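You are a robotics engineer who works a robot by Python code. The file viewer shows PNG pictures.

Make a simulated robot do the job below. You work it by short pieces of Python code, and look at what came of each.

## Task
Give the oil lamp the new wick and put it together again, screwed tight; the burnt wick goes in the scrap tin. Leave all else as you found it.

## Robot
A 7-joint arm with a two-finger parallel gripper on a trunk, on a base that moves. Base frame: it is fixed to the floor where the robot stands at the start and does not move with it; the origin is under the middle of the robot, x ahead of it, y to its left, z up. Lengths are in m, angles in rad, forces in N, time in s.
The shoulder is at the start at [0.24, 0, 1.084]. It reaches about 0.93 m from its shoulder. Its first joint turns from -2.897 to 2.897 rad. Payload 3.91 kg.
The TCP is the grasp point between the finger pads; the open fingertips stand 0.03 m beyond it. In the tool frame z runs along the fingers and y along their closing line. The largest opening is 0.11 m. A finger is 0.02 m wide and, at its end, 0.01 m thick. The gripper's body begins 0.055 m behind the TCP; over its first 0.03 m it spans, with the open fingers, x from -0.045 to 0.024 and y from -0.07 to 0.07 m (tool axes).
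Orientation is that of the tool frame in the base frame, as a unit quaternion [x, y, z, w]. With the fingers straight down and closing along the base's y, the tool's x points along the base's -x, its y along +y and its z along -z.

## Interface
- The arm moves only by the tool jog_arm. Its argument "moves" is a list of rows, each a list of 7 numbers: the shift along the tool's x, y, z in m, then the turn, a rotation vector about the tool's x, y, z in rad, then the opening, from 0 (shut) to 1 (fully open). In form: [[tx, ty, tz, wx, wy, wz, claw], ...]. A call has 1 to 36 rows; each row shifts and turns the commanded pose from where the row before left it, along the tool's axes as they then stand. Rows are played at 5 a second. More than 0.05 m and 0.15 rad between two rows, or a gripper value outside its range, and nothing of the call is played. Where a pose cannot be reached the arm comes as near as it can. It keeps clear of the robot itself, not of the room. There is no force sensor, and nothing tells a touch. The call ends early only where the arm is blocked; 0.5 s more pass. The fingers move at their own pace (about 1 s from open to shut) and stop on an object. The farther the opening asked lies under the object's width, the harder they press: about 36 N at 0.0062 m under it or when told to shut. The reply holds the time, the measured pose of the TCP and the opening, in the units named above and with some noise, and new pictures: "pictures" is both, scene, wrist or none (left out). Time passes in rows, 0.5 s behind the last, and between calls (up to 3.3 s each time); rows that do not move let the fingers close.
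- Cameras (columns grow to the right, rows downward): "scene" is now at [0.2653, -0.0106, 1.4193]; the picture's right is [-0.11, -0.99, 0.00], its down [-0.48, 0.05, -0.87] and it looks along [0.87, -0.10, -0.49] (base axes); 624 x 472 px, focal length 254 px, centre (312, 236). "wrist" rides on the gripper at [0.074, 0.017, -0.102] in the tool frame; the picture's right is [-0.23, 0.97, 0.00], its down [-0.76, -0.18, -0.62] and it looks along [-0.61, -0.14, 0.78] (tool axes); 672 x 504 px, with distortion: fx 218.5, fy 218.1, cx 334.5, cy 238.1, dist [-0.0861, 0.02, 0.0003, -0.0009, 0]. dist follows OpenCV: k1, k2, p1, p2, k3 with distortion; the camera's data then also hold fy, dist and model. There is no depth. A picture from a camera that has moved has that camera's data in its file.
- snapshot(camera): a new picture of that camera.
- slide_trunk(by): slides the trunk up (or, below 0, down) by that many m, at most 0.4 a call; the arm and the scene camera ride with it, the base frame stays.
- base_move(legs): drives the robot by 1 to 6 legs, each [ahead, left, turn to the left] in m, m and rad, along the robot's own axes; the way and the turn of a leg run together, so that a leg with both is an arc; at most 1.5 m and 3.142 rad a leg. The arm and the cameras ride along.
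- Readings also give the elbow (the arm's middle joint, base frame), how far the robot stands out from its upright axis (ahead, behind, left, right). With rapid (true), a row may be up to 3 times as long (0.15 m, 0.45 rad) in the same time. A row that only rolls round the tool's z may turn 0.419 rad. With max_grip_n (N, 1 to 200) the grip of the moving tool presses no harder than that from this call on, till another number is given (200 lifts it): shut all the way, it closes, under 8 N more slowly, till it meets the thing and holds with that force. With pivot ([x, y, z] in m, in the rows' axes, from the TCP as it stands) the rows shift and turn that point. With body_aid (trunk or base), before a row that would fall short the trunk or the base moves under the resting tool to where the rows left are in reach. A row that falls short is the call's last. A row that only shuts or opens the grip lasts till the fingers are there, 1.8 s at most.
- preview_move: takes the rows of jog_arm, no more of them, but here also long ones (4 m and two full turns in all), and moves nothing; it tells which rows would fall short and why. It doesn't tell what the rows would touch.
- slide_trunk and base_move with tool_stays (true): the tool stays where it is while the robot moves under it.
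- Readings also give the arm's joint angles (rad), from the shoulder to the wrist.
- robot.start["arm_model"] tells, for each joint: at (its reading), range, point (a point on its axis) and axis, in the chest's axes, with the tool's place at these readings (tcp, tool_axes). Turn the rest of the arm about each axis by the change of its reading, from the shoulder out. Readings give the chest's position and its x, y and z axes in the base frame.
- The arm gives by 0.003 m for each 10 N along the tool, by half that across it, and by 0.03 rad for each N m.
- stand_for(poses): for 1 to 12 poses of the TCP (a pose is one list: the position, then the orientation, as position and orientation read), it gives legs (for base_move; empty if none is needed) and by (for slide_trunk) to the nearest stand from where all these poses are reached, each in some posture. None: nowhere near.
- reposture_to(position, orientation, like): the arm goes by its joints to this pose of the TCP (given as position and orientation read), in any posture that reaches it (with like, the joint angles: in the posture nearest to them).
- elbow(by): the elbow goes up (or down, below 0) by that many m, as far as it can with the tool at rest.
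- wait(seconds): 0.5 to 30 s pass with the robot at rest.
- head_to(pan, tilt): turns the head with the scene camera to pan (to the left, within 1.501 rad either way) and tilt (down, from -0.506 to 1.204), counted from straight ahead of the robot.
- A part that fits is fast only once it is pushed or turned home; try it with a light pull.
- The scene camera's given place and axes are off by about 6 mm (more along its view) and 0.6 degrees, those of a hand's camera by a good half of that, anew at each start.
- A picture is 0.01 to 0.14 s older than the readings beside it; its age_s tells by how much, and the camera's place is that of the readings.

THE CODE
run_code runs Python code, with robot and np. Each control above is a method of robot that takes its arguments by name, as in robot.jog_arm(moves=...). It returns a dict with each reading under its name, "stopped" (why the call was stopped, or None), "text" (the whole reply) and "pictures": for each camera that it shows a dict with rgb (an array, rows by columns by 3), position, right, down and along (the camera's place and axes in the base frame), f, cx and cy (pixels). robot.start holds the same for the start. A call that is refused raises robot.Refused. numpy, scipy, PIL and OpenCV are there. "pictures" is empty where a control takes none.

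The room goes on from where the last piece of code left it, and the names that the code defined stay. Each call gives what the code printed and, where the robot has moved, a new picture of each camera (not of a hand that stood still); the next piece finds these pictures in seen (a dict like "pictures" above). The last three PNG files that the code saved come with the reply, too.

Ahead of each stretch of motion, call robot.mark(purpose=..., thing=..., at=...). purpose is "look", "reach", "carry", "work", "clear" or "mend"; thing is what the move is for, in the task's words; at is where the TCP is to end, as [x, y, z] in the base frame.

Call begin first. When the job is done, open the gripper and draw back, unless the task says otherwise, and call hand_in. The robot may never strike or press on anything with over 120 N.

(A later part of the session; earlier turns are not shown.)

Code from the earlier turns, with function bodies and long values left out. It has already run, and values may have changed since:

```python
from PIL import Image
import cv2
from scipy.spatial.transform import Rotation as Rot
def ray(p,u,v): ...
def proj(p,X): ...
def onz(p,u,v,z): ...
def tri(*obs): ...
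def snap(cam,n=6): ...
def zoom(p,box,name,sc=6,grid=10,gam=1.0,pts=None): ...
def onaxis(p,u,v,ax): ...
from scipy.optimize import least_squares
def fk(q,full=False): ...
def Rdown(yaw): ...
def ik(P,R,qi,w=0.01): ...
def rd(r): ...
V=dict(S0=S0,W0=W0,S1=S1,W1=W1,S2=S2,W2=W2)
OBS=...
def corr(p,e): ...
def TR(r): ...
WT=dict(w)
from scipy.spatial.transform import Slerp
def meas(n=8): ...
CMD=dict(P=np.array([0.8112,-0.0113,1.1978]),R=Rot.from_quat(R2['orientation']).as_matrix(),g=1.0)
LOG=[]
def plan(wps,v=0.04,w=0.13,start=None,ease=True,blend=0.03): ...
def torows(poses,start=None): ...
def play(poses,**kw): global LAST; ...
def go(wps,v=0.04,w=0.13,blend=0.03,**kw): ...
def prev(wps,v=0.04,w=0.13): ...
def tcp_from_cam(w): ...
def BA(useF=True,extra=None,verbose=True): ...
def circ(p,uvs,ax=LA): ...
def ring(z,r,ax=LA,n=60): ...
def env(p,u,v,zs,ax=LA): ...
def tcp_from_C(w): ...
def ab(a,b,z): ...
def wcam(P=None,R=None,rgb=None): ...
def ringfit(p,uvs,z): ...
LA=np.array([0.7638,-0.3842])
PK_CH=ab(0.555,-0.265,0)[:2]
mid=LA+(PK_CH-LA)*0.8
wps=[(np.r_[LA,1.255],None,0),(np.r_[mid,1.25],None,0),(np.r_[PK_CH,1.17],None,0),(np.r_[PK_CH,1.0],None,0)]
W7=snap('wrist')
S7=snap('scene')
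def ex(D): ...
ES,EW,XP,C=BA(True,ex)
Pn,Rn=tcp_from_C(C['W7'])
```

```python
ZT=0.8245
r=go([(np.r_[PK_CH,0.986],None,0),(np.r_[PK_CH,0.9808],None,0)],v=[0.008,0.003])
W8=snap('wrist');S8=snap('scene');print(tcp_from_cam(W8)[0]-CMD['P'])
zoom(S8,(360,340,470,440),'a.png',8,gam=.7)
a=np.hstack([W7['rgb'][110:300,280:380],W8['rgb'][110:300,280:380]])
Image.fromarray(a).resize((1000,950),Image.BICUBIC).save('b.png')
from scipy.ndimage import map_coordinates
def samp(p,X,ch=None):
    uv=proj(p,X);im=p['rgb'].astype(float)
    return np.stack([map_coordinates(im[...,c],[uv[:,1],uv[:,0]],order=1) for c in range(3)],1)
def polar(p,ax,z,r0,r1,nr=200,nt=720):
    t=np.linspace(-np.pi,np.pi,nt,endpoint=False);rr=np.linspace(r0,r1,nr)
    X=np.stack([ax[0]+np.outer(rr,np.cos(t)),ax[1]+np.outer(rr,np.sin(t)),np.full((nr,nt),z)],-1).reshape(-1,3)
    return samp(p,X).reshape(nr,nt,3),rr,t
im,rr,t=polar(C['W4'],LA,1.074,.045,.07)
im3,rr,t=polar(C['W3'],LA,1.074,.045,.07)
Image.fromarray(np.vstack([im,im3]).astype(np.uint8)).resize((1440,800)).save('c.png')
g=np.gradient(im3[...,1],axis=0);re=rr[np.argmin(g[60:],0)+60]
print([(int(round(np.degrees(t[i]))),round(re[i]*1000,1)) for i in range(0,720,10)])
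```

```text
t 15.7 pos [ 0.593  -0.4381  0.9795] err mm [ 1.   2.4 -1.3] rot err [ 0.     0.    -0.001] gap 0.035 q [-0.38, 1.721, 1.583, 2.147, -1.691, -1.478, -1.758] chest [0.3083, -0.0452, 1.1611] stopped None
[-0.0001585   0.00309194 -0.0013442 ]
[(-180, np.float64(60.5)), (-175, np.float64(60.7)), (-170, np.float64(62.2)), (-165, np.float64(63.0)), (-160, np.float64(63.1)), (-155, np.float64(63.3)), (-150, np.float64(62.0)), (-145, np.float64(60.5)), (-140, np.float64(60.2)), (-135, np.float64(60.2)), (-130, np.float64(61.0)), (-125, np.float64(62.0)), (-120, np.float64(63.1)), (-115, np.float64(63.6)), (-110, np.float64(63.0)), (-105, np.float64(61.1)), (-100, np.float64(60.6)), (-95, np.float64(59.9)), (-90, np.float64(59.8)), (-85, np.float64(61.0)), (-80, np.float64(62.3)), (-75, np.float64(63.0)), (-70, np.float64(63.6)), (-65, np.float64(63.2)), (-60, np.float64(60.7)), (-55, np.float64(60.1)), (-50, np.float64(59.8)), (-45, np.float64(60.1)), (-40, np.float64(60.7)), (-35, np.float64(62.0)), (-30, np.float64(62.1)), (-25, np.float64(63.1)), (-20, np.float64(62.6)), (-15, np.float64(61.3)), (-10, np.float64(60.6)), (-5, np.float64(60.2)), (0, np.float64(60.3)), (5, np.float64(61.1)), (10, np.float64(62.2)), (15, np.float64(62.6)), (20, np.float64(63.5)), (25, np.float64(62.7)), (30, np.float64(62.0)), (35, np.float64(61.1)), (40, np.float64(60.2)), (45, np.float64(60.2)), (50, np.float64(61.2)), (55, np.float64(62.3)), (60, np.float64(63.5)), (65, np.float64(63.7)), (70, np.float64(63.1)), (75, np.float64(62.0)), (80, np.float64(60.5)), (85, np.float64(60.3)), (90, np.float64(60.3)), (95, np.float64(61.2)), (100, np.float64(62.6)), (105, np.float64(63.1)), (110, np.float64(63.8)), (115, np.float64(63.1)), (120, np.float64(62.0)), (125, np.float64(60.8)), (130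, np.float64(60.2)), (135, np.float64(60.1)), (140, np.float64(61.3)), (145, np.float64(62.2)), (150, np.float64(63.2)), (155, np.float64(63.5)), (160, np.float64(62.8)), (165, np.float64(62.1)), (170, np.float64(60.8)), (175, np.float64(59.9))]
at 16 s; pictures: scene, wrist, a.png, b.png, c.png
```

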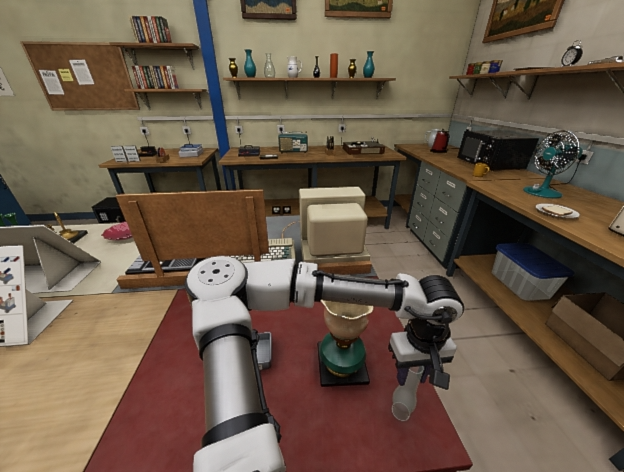

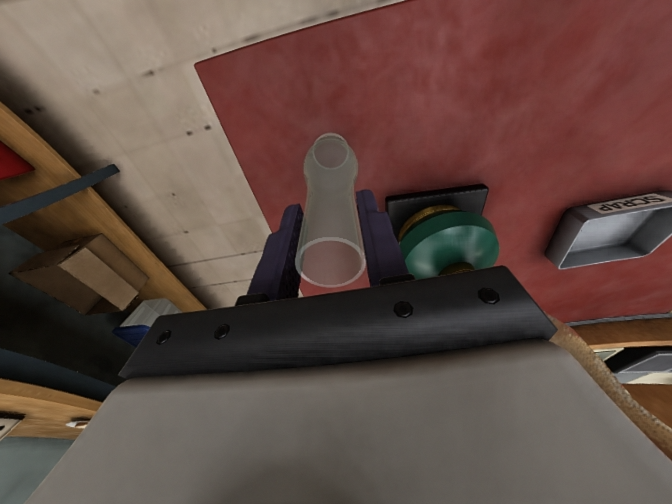

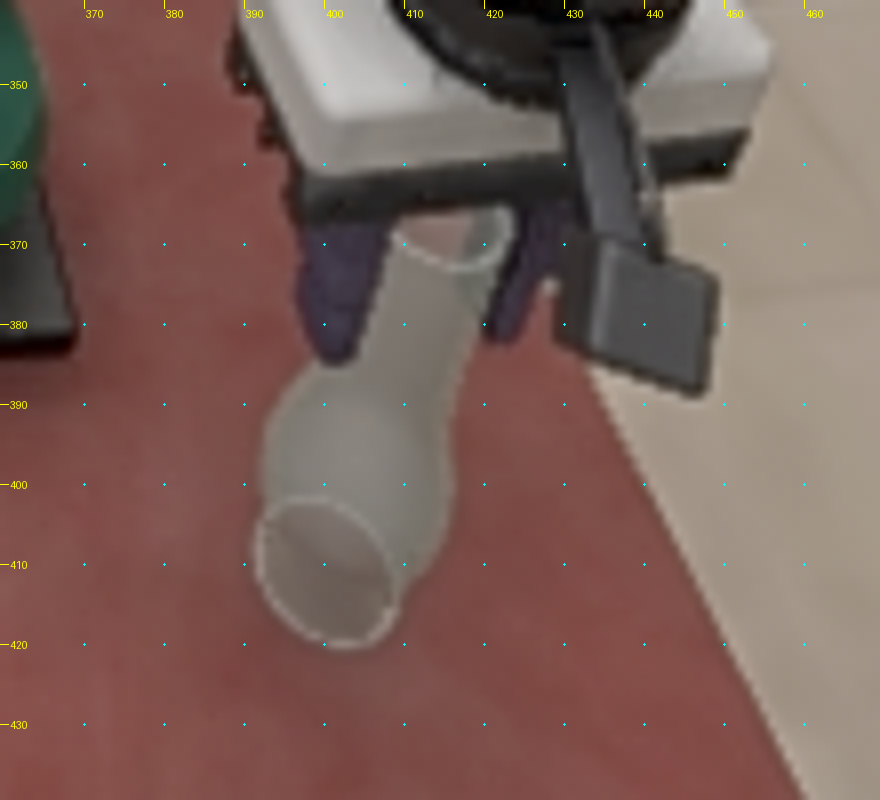

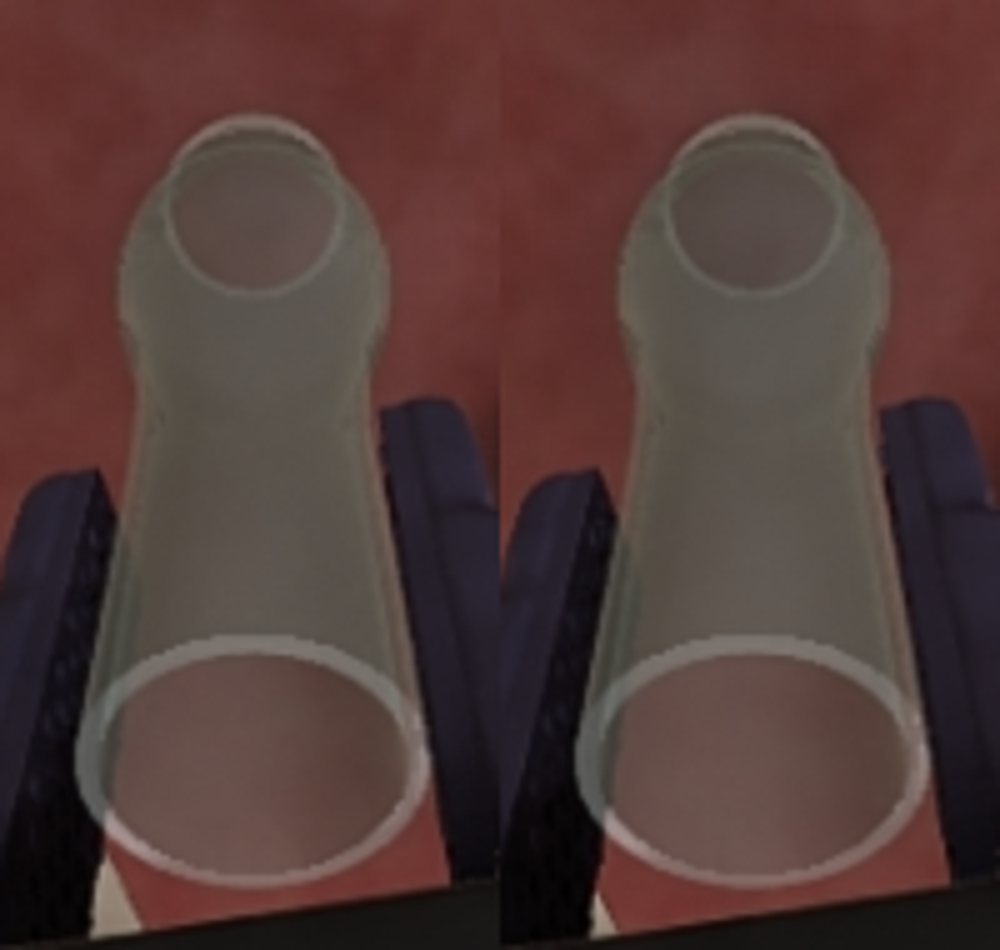

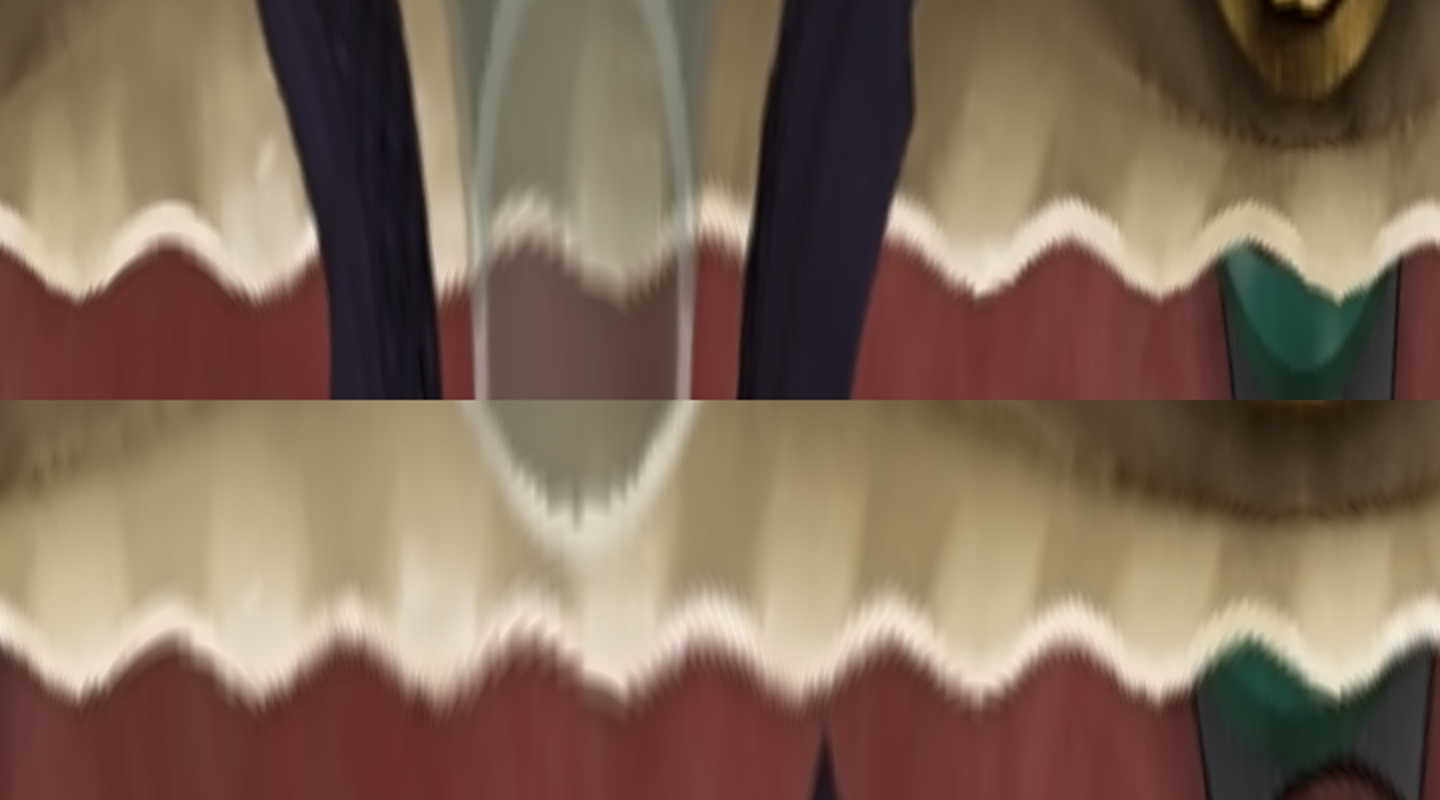

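```python
def fkw(r):
    P,R=fk(np.array(r['joint angles']));A=np.array(r['chest axes']).T
    return np.array(r['chest position'])+A@P,A@R
for c,r in LOG:
    P,R=fkw(r);print(c['P'].round(4),'fk-cmd',((P-c['P'])*1000).round(1),'read-cmd',((np.array(r['position'])-c['P'])*1000).round(1),Rot.from_matrix(R@c['R'].T).as_rotvec().round(4))
w=corr(W8,EW);s=corr(S8,ES)
print(tri((w,330.3,150.9),(s,400.4,411)))
```

```text
[ 0.763 -0.385  1.205] fk-cmd [ 0.3 -0.6  1.2] read-cmd [ 0.8 -2.5  1.2] [ 0.0002  0.0008 -0.0032]
[ 0.7633 -0.3843  1.118 ] fk-cmd [-2.  -1.9 -0.4] read-cmd [-2.6 -1.5 -1.8] [ 0.002   0.0006 -0.0013]
[ 0.7638 -0.3842  1.1173] fk-cmd [1.5 0.8 1.9] read-cmd [1.4 0.4 0.8] [ 0.0004  0.0008 -0.0033]
[ 0.7638 -0.3842  1.155 ] fk-cmd [3.  1.5 0.8] read-cmd [ 2.2  0.6 -0.3] [ 0.0005 -0.001  -0.0038]
[ 0.592  -0.4405  1.    ] fk-cmd [0.4 1.6 0.2] read-cmd [ 0.2  1.1 -0.7] [-0.0005  0.0034 -0.0036]
[ 0.592  -0.4405  0.9808] fk-cmd [ 1.2  2.1 -0.1] read-cmd [ 1.   2.4 -1.3] [-0.0006  0.001  -0.0027]
(array([ 0.58900708, -0.43719675,  0.82961083]), [array([0. , 0.1]), array([0., 0.])])
at 16 s; pictures: none, as the robot has not moved
```

```python
r=go([(np.r_[PK_CH,0.9768],None,0)],v=0.003)
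W9=snap('wrist');print((fkw(r)[0]-CMD['P'])*1000, tcp_from_cam(W9)[0]-CMD['P'])
def track(A,B,uv,h=12):
    a=cv2.cvtColor(A['rgb'],cv2.COLOR_RGB2GRAY);b=cv2.cvtColor(B['rgb'],cv2.COLOR_RGB2GRAY)
    p,st,e=cv2.calcOpticalFlowPyrLK(a,b,np.float32(uv).reshape(-1,1,2),None,winSize=(2*h+1,2*h+1),maxLevel=2,criteria=(3,50,.001))
    return p.reshape(-1,2)-uv
uv=np.array([(330,238),(300,250),(362,270),(330,135),(195,62),(486,185),(387,198),(560,265)],float)
print(track(W8,W9,uv,8).round(2))
X=np.array([XP['tr'],XP['p2'],XP['p1']]);print(proj(wcam(),X)-proj(wcam(CMD['P']+[0,0,.004]),X))
```

```text
t 16.6 pos [ 0.5919 -0.4404  0.9788] err mm [-0.1  0.1  2. ] rot err [ 0.004 -0.001 -0.001] gap 0.0352 q [-0.374, 1.719, 1.588, 2.138, -1.688, -1.48, -1.758] chest [0.3078, -0.0448, 1.1614] stopped None
[2.17763333 0.56786371 2.82912287] [-0.0002489   0.00079016  0.00171866]
[[-1.12  0.69]
 [-0.6   0.53]
 [-0.31 -0.12]
 [ 0.58 -0.59]
 [-0.47 -0.88]
 [ 1.01 -0.36]
 [ 0.7   0.03]
 [ 0.72 -0.44]]
[[-2.20662453 -0.13978627]
 [ 1.79273065  1.43287378]
 [ 0.6501201   1.55805003]]
at 17 s; pictures: scene, wrist
```

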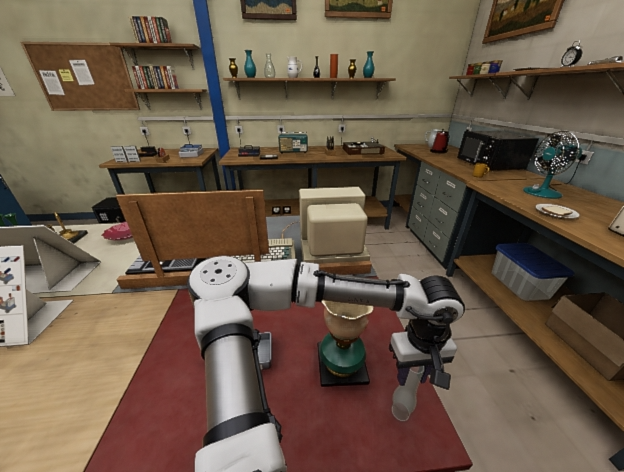

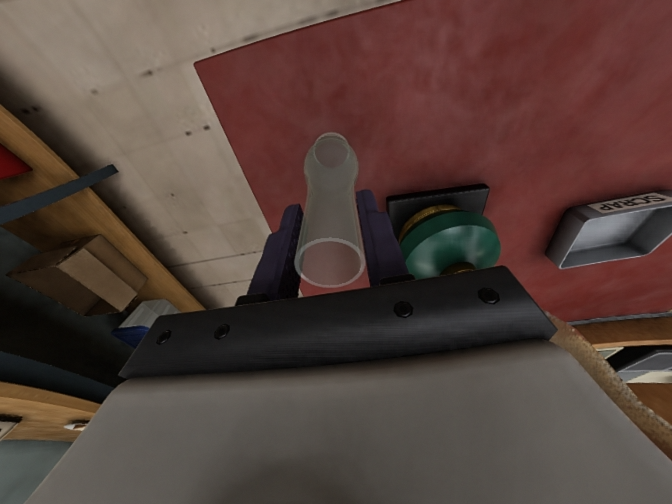

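```python
PARK_CH=dict(P=np.r_[0.5919,-0.4400,0.9788],R=CMD['R'].copy(),W=W9)
phi=np.radians(-137.0);er=np.array([np.cos(phi),np.sin(phi),0]);tilt=0.11
R_SH=Rdown(phi+np.pi/2)
zt_=-er*np.sin(tilt)+np.array([0,0,-np.cos(tilt)]);xt=R_SH[:,0];R_SH=np.c_[xt,np.cross(zt_,xt),zt_]
PG_SH=np.r_[LA,1.040]+er*0.0522
pre=PG_SH-R_SH[:,2]*0.08
print(R_SH.round(3),PG_SH,pre)
robot.mark(purpose='clear',thing='lamp chimney',at=[*PK_CH,1.07])
P0=CMD['P'].copy();R0=CMD['R'].copy()
poses=[(P0+[0,0,.001],R0,0.53),(P0+[0,0,.002],R0,0.53),(P0+[0,0,.002],R0,0.53)]
st=dict(P=poses[-1][0],R=R0,g=.53)
poses+=plan([(np.r_[PK_CH,1.06],R0,.53)],v=0.03,start=st)
r=play(poses)
robot.mark(purpose='reach',thing='lamp shade',at=PG_SH.tolist())
Rm=Slerp([0,1],Rot.from_matrix([R0,R_SH]))(.4).as_matrix()
r=go([(np.r_[PK_CH*.7+pre[:2]*.3,1.125],Rm,.45),(pre,R_SH,0.30)],v=0.035)
W10=snap('wrist');S10=snap('scene');print((fkw(r)[0]-CMD['P'])*1000, tcp_from_cam(W10)[0]-CMD['P'])
w=wcam(rgb=W10['rgb'])
pts=proj(w,np.r_[ring(0.9867,.0243,LA),ring(1.074,.0618,LA),[XP['p1'],XP['p2'],XP['sp']]])
zoom(w,(270,50,520,300),'a.png',5,gam=.8,pts=pts,grid=10)
```

```text
[[-0.682  0.727  0.08 ]
 [ 0.731  0.678  0.075]
 [ 0.     0.11  -0.994]] [ 0.72562334 -0.41980031  1.04      ] [ 0.7192004  -0.4257898   1.11951649]
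t 18.8 pos [ 0.5924 -0.4392  1.0592] err mm [ 0.4  1.3 -0.8] rot err [ 0.002 -0.002  0.003] gap 0.0581 q [-0.391, 1.826, 1.417, 2.1, -1.866, -1.574, -1.731] chest [0.307, -0.0459, 1.1585] stopped None
t 20.6 pos [ 0.7203 -0.425   1.1171] err mm [ 1.1  0.8 -2.4] rot err [0.001 0.004 0.005] gap 0.0338 q [-0.466, 1.833, 1.353, 1.82, -1.822, -1.801, -0.956] chest [0.3068, -0.0452, 1.1619] stopped None
[ 1.22024917  1.04161453 -0.18101718] [ 0.00086652  0.00144379 -0.0011862 ]
at 21 s; pictures: scene, wrist, a.png
```

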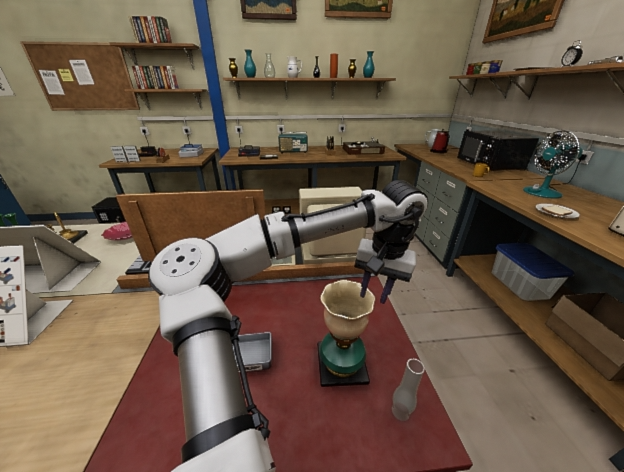

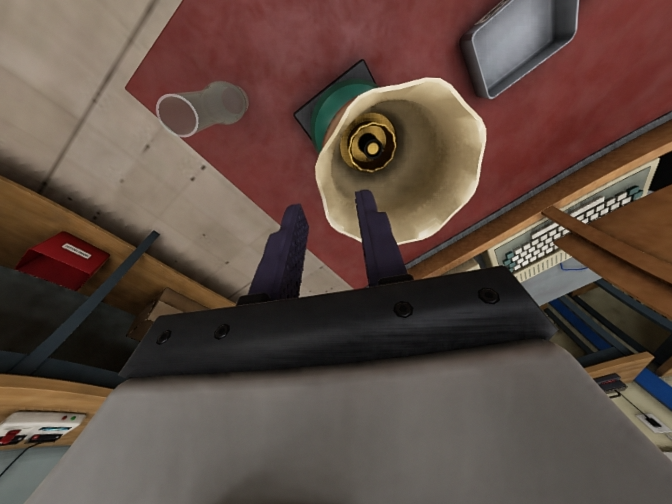

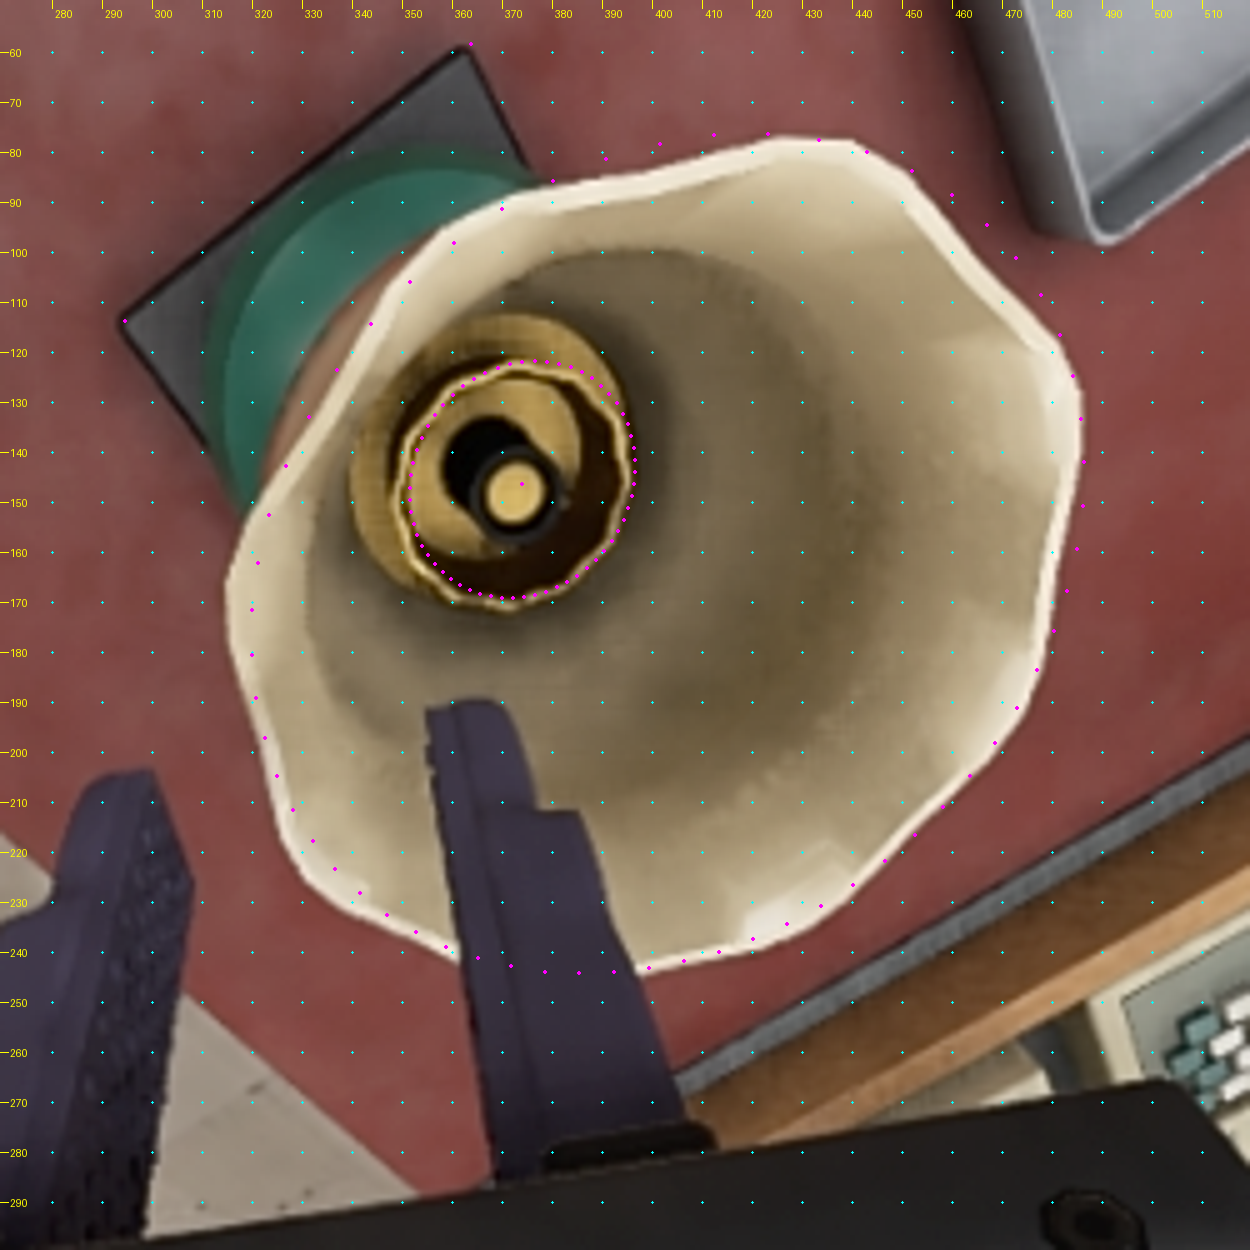

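```python
V['W10']=W10
OBS['p1']['W10']=(293.8,114);OBS['p2']['W10']=(362.6,58.6);OBS['sp']['W10']=(372.3,148.1)
ES,EW,XP,C=BA(True,ex,verbose=False);WC=corr(WT,EW)
Pn,Rn=tcp_from_C(C['W10']);print((Pn-CMD['P']).round(4),Rot.from_matrix(Rn@CMD['R'].T).as_rotvec().round(4))
from scipy.ndimage import gaussian_filter
def edgepts(p,X,Xo,sign,srch=4,chan=(0,1,0),thr=4):
    """X: curve points, Xo: same points a bit outward. sign -1: bright inside."""
    g=gaussian_filter(p['rgb'].astype(float)@np.array(chan,float),.6)
    uv=proj(p,X);tg=np.gradient(uv,axis=0);n=np.c_[tg[:,1],-tg[:,0]];n/=np.linalg.norm(n,axis=1)[:,None]
    n*=np.sign(((proj(p,Xo)-uv)*n).sum(1))[:,None]
    s=np.arange(-srch,srch+.01,.1);q=uv[:,None]+s[None,:,None]*n[:,None]
    f=lambda q:map_coordinates(g,[q[...,1],q[...,0]],order=3)
    d=(f(q+.5*n[:,None])-f(q-.5*n[:,None]))*sign
    i=d.argmax(1);ok=(d.max(1)>thr)&(i>0)&(i<len(s)-1)
    return uv+s[i][:,None]*n,n,ok
TH=np.linspace(-np.pi,np.pi,144,endpoint=False)
def rimc(par,dr=0):
    z,r,a,t0=par;rr=r+dr+a*np.cos(8*(TH-t0));return np.c_[rr*np.cos(TH),rr*np.sin(TH),np.full(len(TH),z)]
def circc(z,r): return np.c_[r*np.cos(TH),r*np.sin(TH),np.full(len(TH),z)]
par=np.array([1.074,.0618,.0017,np.radians(-115)]);x=np.r_[LA,par]
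views=[C['W3'],C['W4'],C['W10'],C['W2']]
for it in range(4):
    E=[edgepts(p,rimc(x[2:])+[*x[:2],0],rimc(x[2:],.002)+[*x[:2],0],-1,3,thr=15) for p in views]
    f=lambda x:np.concatenate([((proj(p,rimc(x[2:])+[*x[:2],0])-e)*n).sum(1)[ok] for p,(e,n,ok) in zip(views,E)])
    s=least_squares(f,x,loss='soft_l1',f_scale=.4,x_scale=1e-3);x=s.x
print(x.round(4),np.median(abs(s.fun)));RIM=x[2:].copy();SHA=x[:2].copy()
par=[.9696,.0324];x=np.r_[LA,par];views=[C['W3'],C['W4'],C['W10']]
for it in range(4):
    E=[edgepts(p,circc(*x[2:])+[*x[:2],0],circc(x[2],x[3]+.002)+[*x[:2],0],-1,2,chan=(1,0,-1),thr=8) for p in views]
    f=lambda x:np.concatenate([((proj(p,circc(*x[2:])+[*x[:2],0])-e)*n).sum(1)[ok] for p,(e,n,ok) in zip(views,E)]+[(x[:2]-SHA)/.0002])
    s=least_squares(f,x,loss='soft_l1',f_scale=.3,x_scale=1e-3);x=s.x
print(x.round(4),np.median(abs(s.fun)));BOT=x[2:].copy()
zoom(C['W10'],(330,100,420,190),'a.png',11,gam=.7,pts=E[2][0][E[2][2]])
```

```text
cost 42.788542912053224 es [ 0.0013  0.0035 -0.0073 -0.0148  0.0068  0.0026] ew [ 0.0026 -0.0025  0.0036  0.0028  0.0039  0.0011] [0.0003 0.0013 0.0019 0.0021 0.0014 0.0012] [-0.0005 -0.0024  0.0009]
p1 [ 0.6799 -0.414   0.8358] [0.0008 0.0006 0.0023] 
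p2 [ 0.7343 -0.3003  0.8361] [0.0008 0.0006 0.0023] 
p3 [ 0.8463 -0.3545  0.8363] [0.001  0.0009 0.0023] 
wt [ 0.9619 -0.0586  0.8748] [0.0011 0.0008 0.0024] 
wb [ 0.9619 -0.0586  0.8263] [0.0011 0.0008 0.0024] 
ct [ 0.7636 -0.3842  1.1408] [0.0007 0.0006 0.0022] 
lab1 [ 0.8813 -0.1058  0.8488] [0.0013 0.0009 0.0026] 
lab2 [ 0.8509 -0.1814  0.8488] [0.0012 0.001  0.0026] 
tc [0.7556 0.236  0.8185] [0.0029 0.001  0.0046] 
sp [ 0.7633 -0.3843  0.9859] [0.001  0.0007 0.0031] 
p1b [ 0.6792 -0.4147  0.8242] [0.0009 0.0007 0.0024] 
p2b [ 0.734  -0.3001  0.8243] [0.0009 0.0007 0.0024] 
tr [ 0.4475 -0.4969  0.824 ] [0.0009 0.0009 0.0025] 
cb [ 0.591  -0.4408  0.8415] [0.0012 0.0011 0.0044] 
[ 0.0014  0.0015 -0.0012] [-0.0004  0.0025  0.004 ]
[ 7.6390e-01 -3.8440e-01  1.0727e+00  6.2200e-02  1.7000e-03 -2.0174e+00] 0.19877412552772766
[ 0.7639 -0.3846  0.9671  0.0325] 0.2057250806676927
at 21 s; pictures: a.png
```

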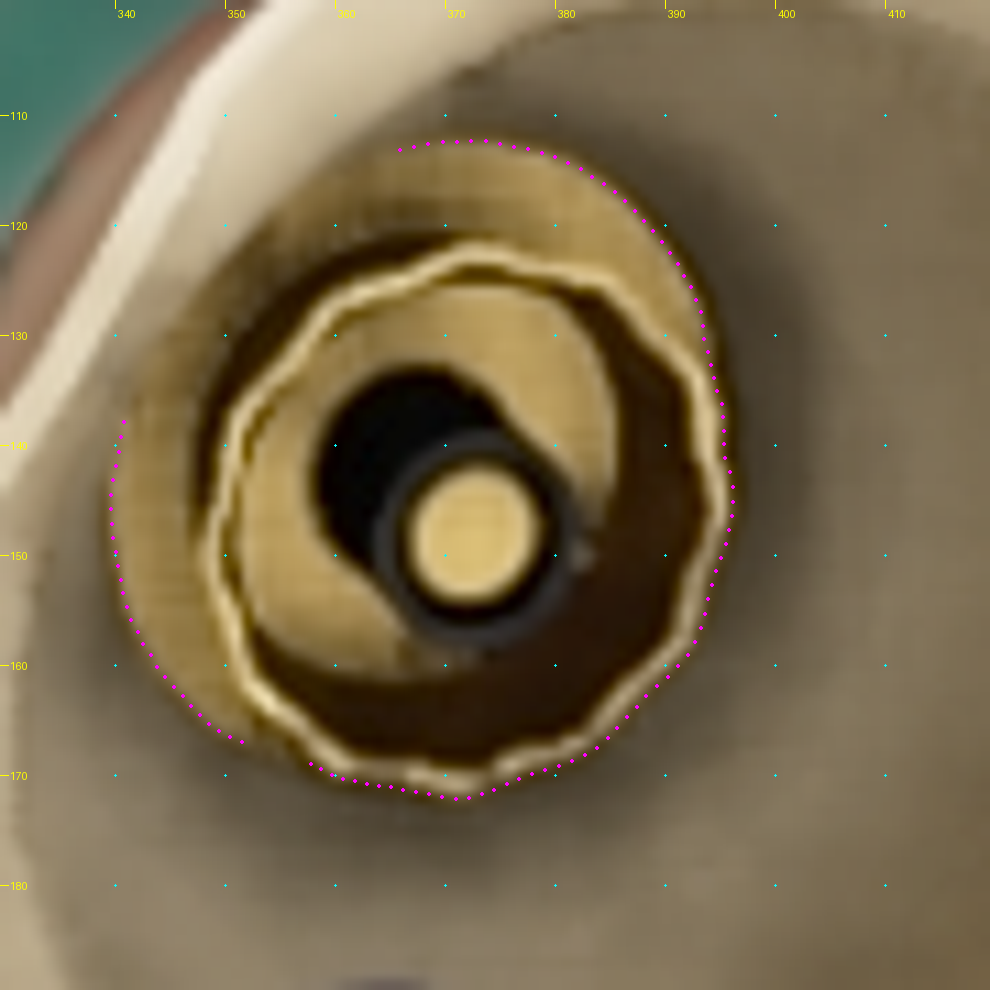

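```python
LA=np.array([0.7637,-0.3843])
CMD['P']=Pn.copy();CMD['R']=Rn.copy()
PG_SH=np.r_[SHA,1.039]+er*0.0524
r=go([(PG_SH,R_SH,0.26)],v=0.022)
W11=snap('wrist');S11=snap('scene');print((fkw(r)[0]-CMD['P'])*1000, tcp_from_cam(W11)[0]-CMD['P'])
w=wcam(rgb=W11['rgb'])
pts=proj(w,np.r_[ring(0.9867,.0243,LA),rimc(RIM)+[*SHA,0],circc(*BOT)+[*SHA,0],[XP['p1'],XP['p2'],XP['sp']]])
zoom(w,(250,40,600,390),'a.png',3,gam=.8,pts=pts,grid=20)
zoom(S11,(310,240,430,360),'b.png',8,gam=.7)
```

```text
t 22.5 pos [ 0.7255 -0.4209  1.04  ] err mm [-0.1 -0.7  1. ] rot err [-0.002 -0.002 -0.002] gap 0.0301 q [-0.489, 1.737, 1.47, 1.897, -1.698, -1.703, -0.972] chest [0.3075, -0.0458, 1.1578] stopped None
[-0.19730671 -1.19726772 -0.45221461] [0.00176078 0.00026892 0.00177972]
at 23 s; pictures: scene, wrist, a.png, b.png
```

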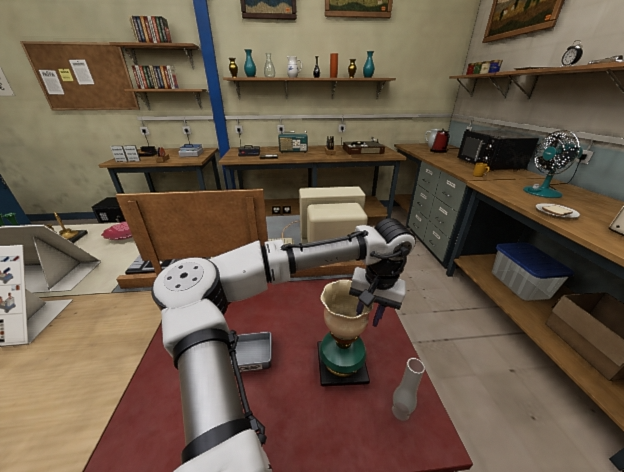

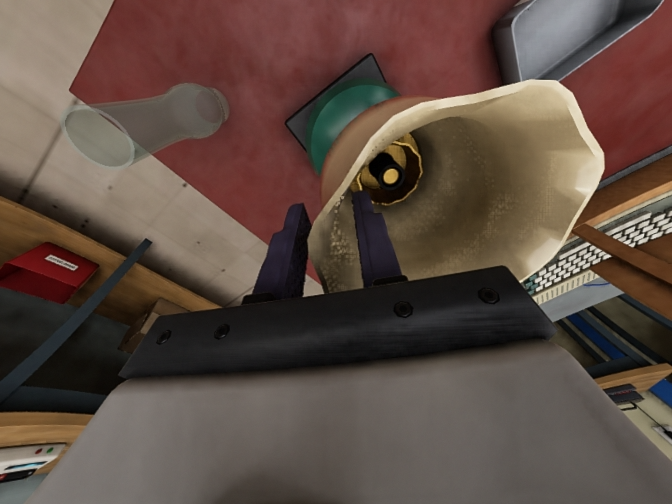

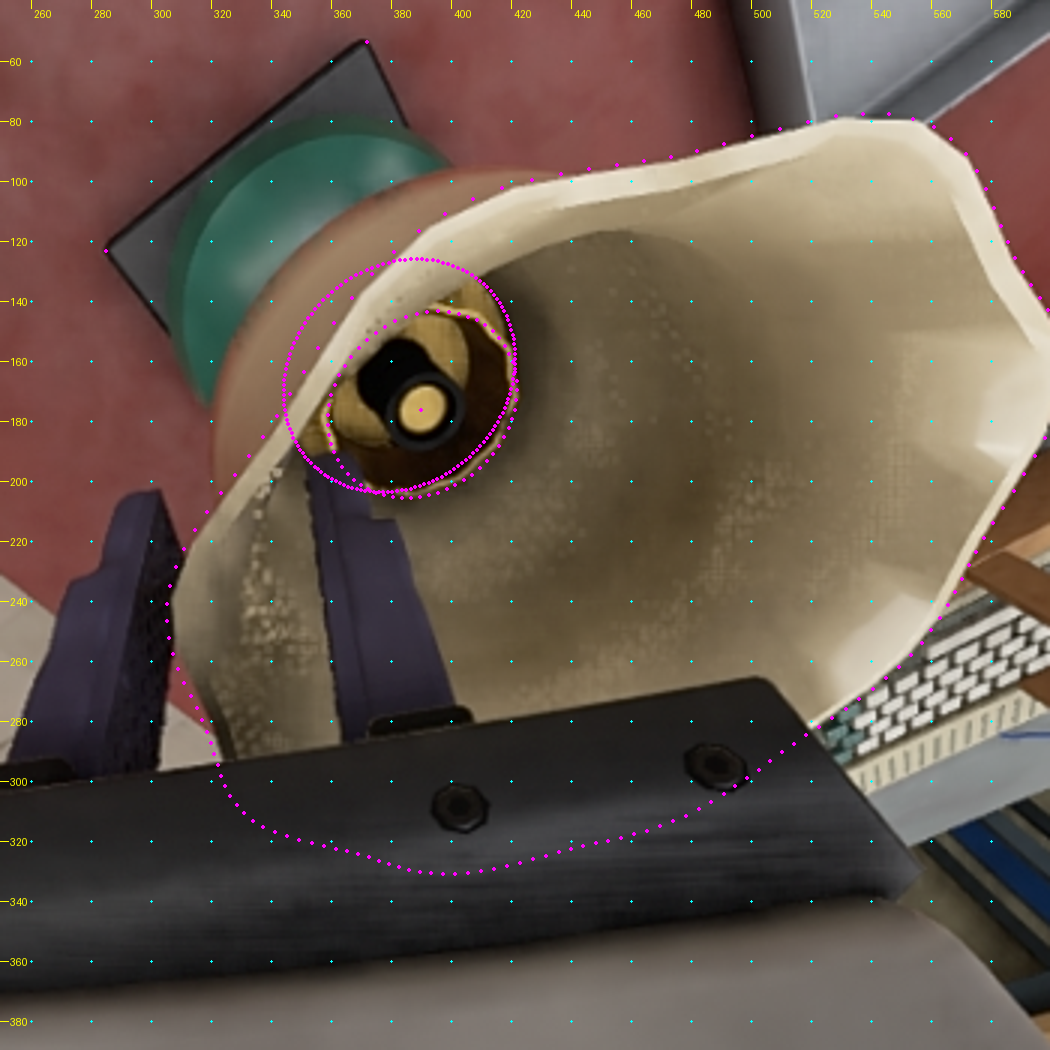

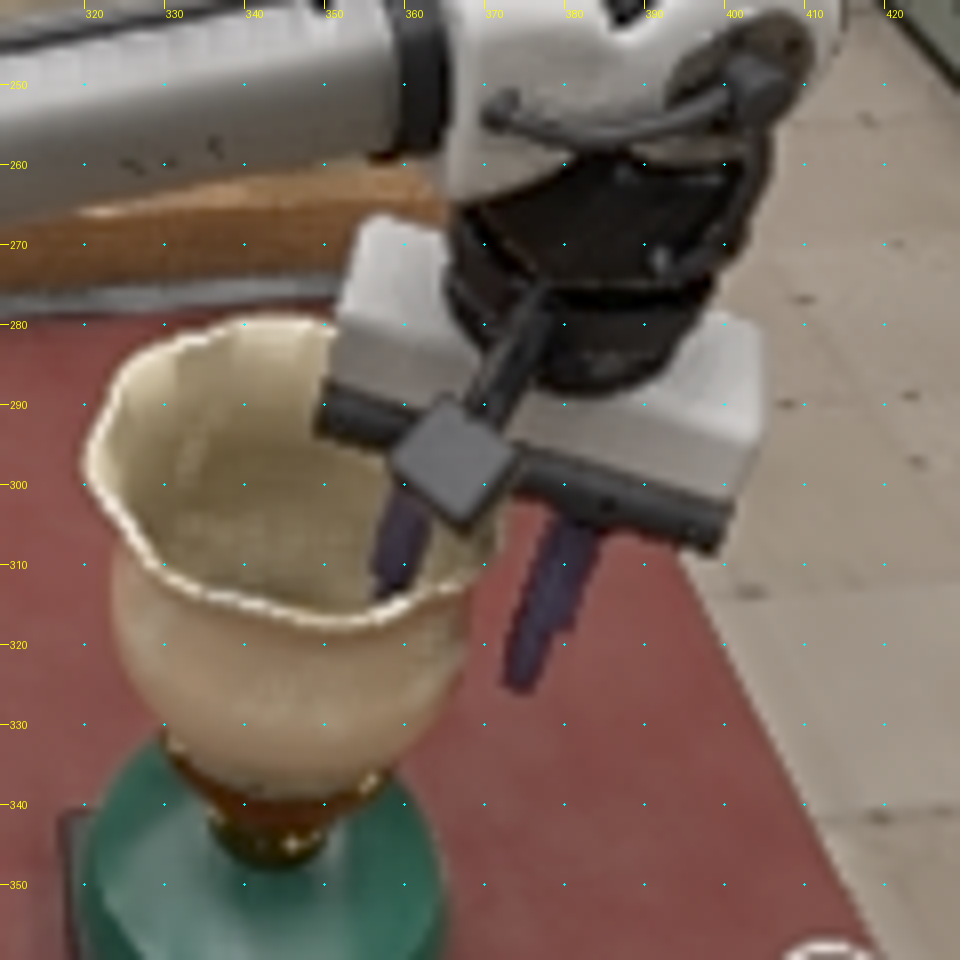

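```python
ZS0=0.960
def shadefit(p,T0=None,srch=(8,5,3,2)):
    """pose of the shade (origin: foot centre) in p's frame"""
    x=np.r_[SHA,ZS0,0,0,0] if T0 is None else np.array(T0)
    tf=lambda x,X:Rot.from_rotvec(x[3:]).apply(X-[0,0,ZS0])+x[:3]
    for sr in srch:
        e,n,ok=edgepts(p,tf(x,rimc(RIM)),tf(x,rimc(RIM,.002)),-1,sr,thr=15)
        ok&=(e[:,1]<262)
        s=least_squares(lambda x:((proj(p,tf(x,rimc(RIM)))-e)*n).sum(1)[ok],x,loss='soft_l1',f_scale=.4,x_scale=[1e-3]*3+[1e-2]*3);x=s.x
    return x,np.median(abs(s.fun)),ok.sum()
w=wcam(rgb=W11['rgb']);X11=shadefit(w);print(X11[0].round(4),X11[1:])
r=play([(CMD['P'],CMD['R'],0.0)],max_grip_n=15)
W12=snap('wrist');S12=snap('scene');print((fkw(r)[0]-CMD['P'])*1000, tcp_from_cam(W12)[0]-CMD['P'])
w=wcam(rgb=W12['rgb']);X12=shadefit(w);print(X12[0].round(4),X12[1:])
uv=np.array([(285,123),(371,54),(390,176),(520,85),(70,90),(440,100),(575,95),(600,180)],float)
print(track(W11,W12,uv,8).round(2))
zoom(w,(250,40,600,390),'a.png',3,gam=.8,pts=pts,grid=20)
```

```text
[ 0.7643 -0.3845  0.9596 -0.0014  0.0039  0.002 ] (np.float64(0.10515288835139018), np.int64(77))
t 23.9 pos [ 0.7246 -0.4209  1.04  ] err mm [-1.  -0.7  1. ] rot err [ 0.002 -0.003  0.   ] gap 0.0091 q [-0.489, 1.738, 1.47, 1.897, -1.696, -1.703, -0.974] chest [0.3074, -0.0457, 1.1578] stopped None
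[ 0.22807273 -1.1870467  -0.01504611] [-1.50140566e-03  8.72499804e-05  6.53474570e-04]
[ 0.7645 -0.3858  0.9591  0.0079  0.0151 -0.0493] (np.float64(0.10751551642093454), np.int64(75))
[[-0.49 -0.06]
 [-0.66  0.17]
 [-0.67  0.04]
 [ 0.74 13.62]
 [-1.11 -0.29]
 [ 9.5   7.51]
 [-0.55 13.36]
 [-7.83 12.44]]
at 24 s; pictures: scene, wrist, a.png
```

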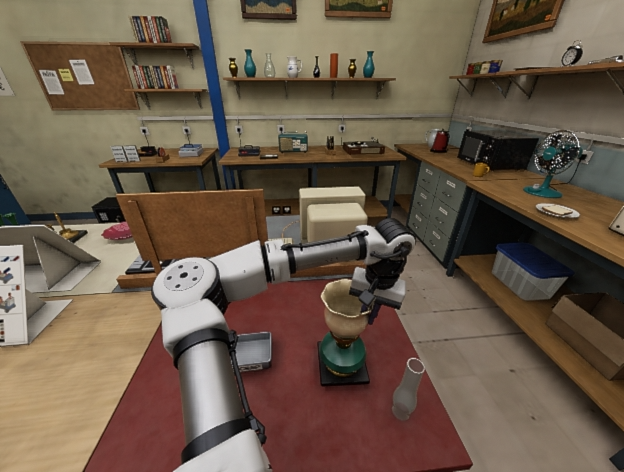

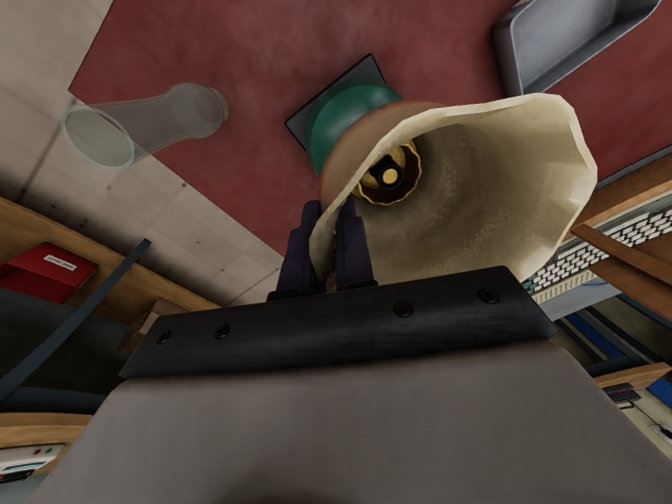

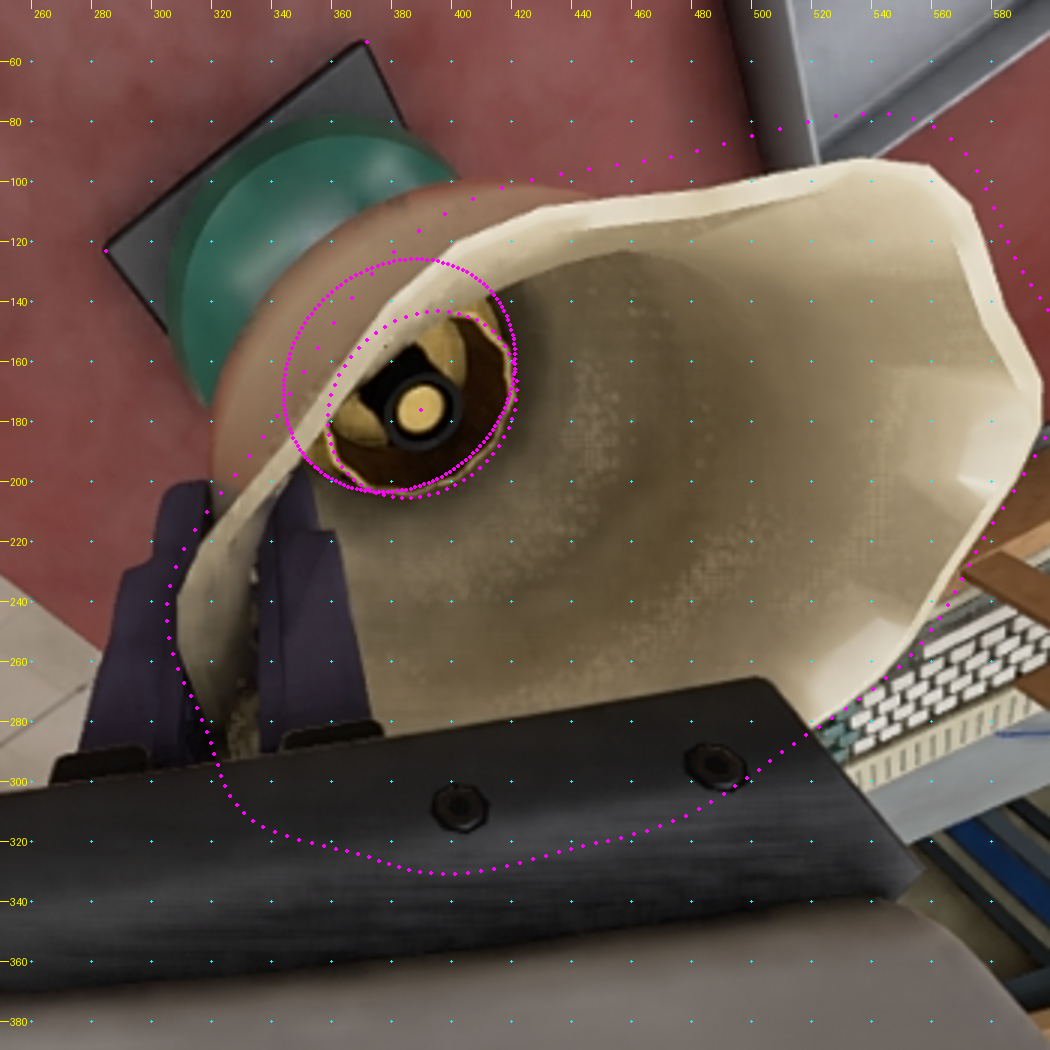

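```python
def inhand(w):  # shade pose in the tool frame
    c=dict(WC);c['rgb']=w['rgb'];return c
def compose(P,R,x): return np.r_[P+R@x[:3],Rot.from_matrix(R@Rot.from_rotvec(x[3:]).as_matrix()).as_rotvec()]
def decompose(P,R,x): return np.r_[R.T@(x[:3]-P),Rot.from_matrix(R.T@Rot.from_rotvec(x[3:]).as_matrix()).as_rotvec()]
H12=decompose(CMD['P'],CMD['R'],X12[0])
robot.mark(purpose='carry',thing='lamp shade',at=ab(0.55,0.03,0.905).tolist())
r=go([(PG_SH+[0,0,.012],None,0),(PG_SH+[0,0,.06],None,0)],v=[0.006,0.018],max_grip_n=20)
W13=snap('wrist');S13=snap('scene');print((fkw(r)[0]-CMD['P'])*1000, tcp_from_cam(W13)[0]-CMD['P'])
w=wcam(rgb=W13['rgb']);X13=shadefit(w,compose(CMD['P'],CMD['R'],H12));print(X13[0].round(4),X13[1:]);H13=decompose(CMD['P'],CMD['R'],X13[0])
zoom(S13,(300,220,430,390),'b.png',7,gam=.7)
zoom(w,(250,40,600,390),'a.png',3,gam=.8,grid=20)
```

```text
t 25.5 pos [ 0.7242 -0.4181  1.1004] err mm [-1.4  2.1  1.4] rot err [-0.002 -0.002  0.   ] gap 0.0089 q [-0.487, 1.81, 1.372, 1.848, -1.791, -1.78, -0.949] chest [0.3076, -0.0458, 1.1574] stopped None
[ 0.04105528  0.24185954 -0.32565755] [-0.00042107  0.00055138  0.00153146]
[ 0.7648 -0.386   1.019   0.0093  0.016  -0.0562] (np.float64(0.1580457229739734), np.int64(74))
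at 26 s; pictures: scene, wrist, b.png, a.png
```

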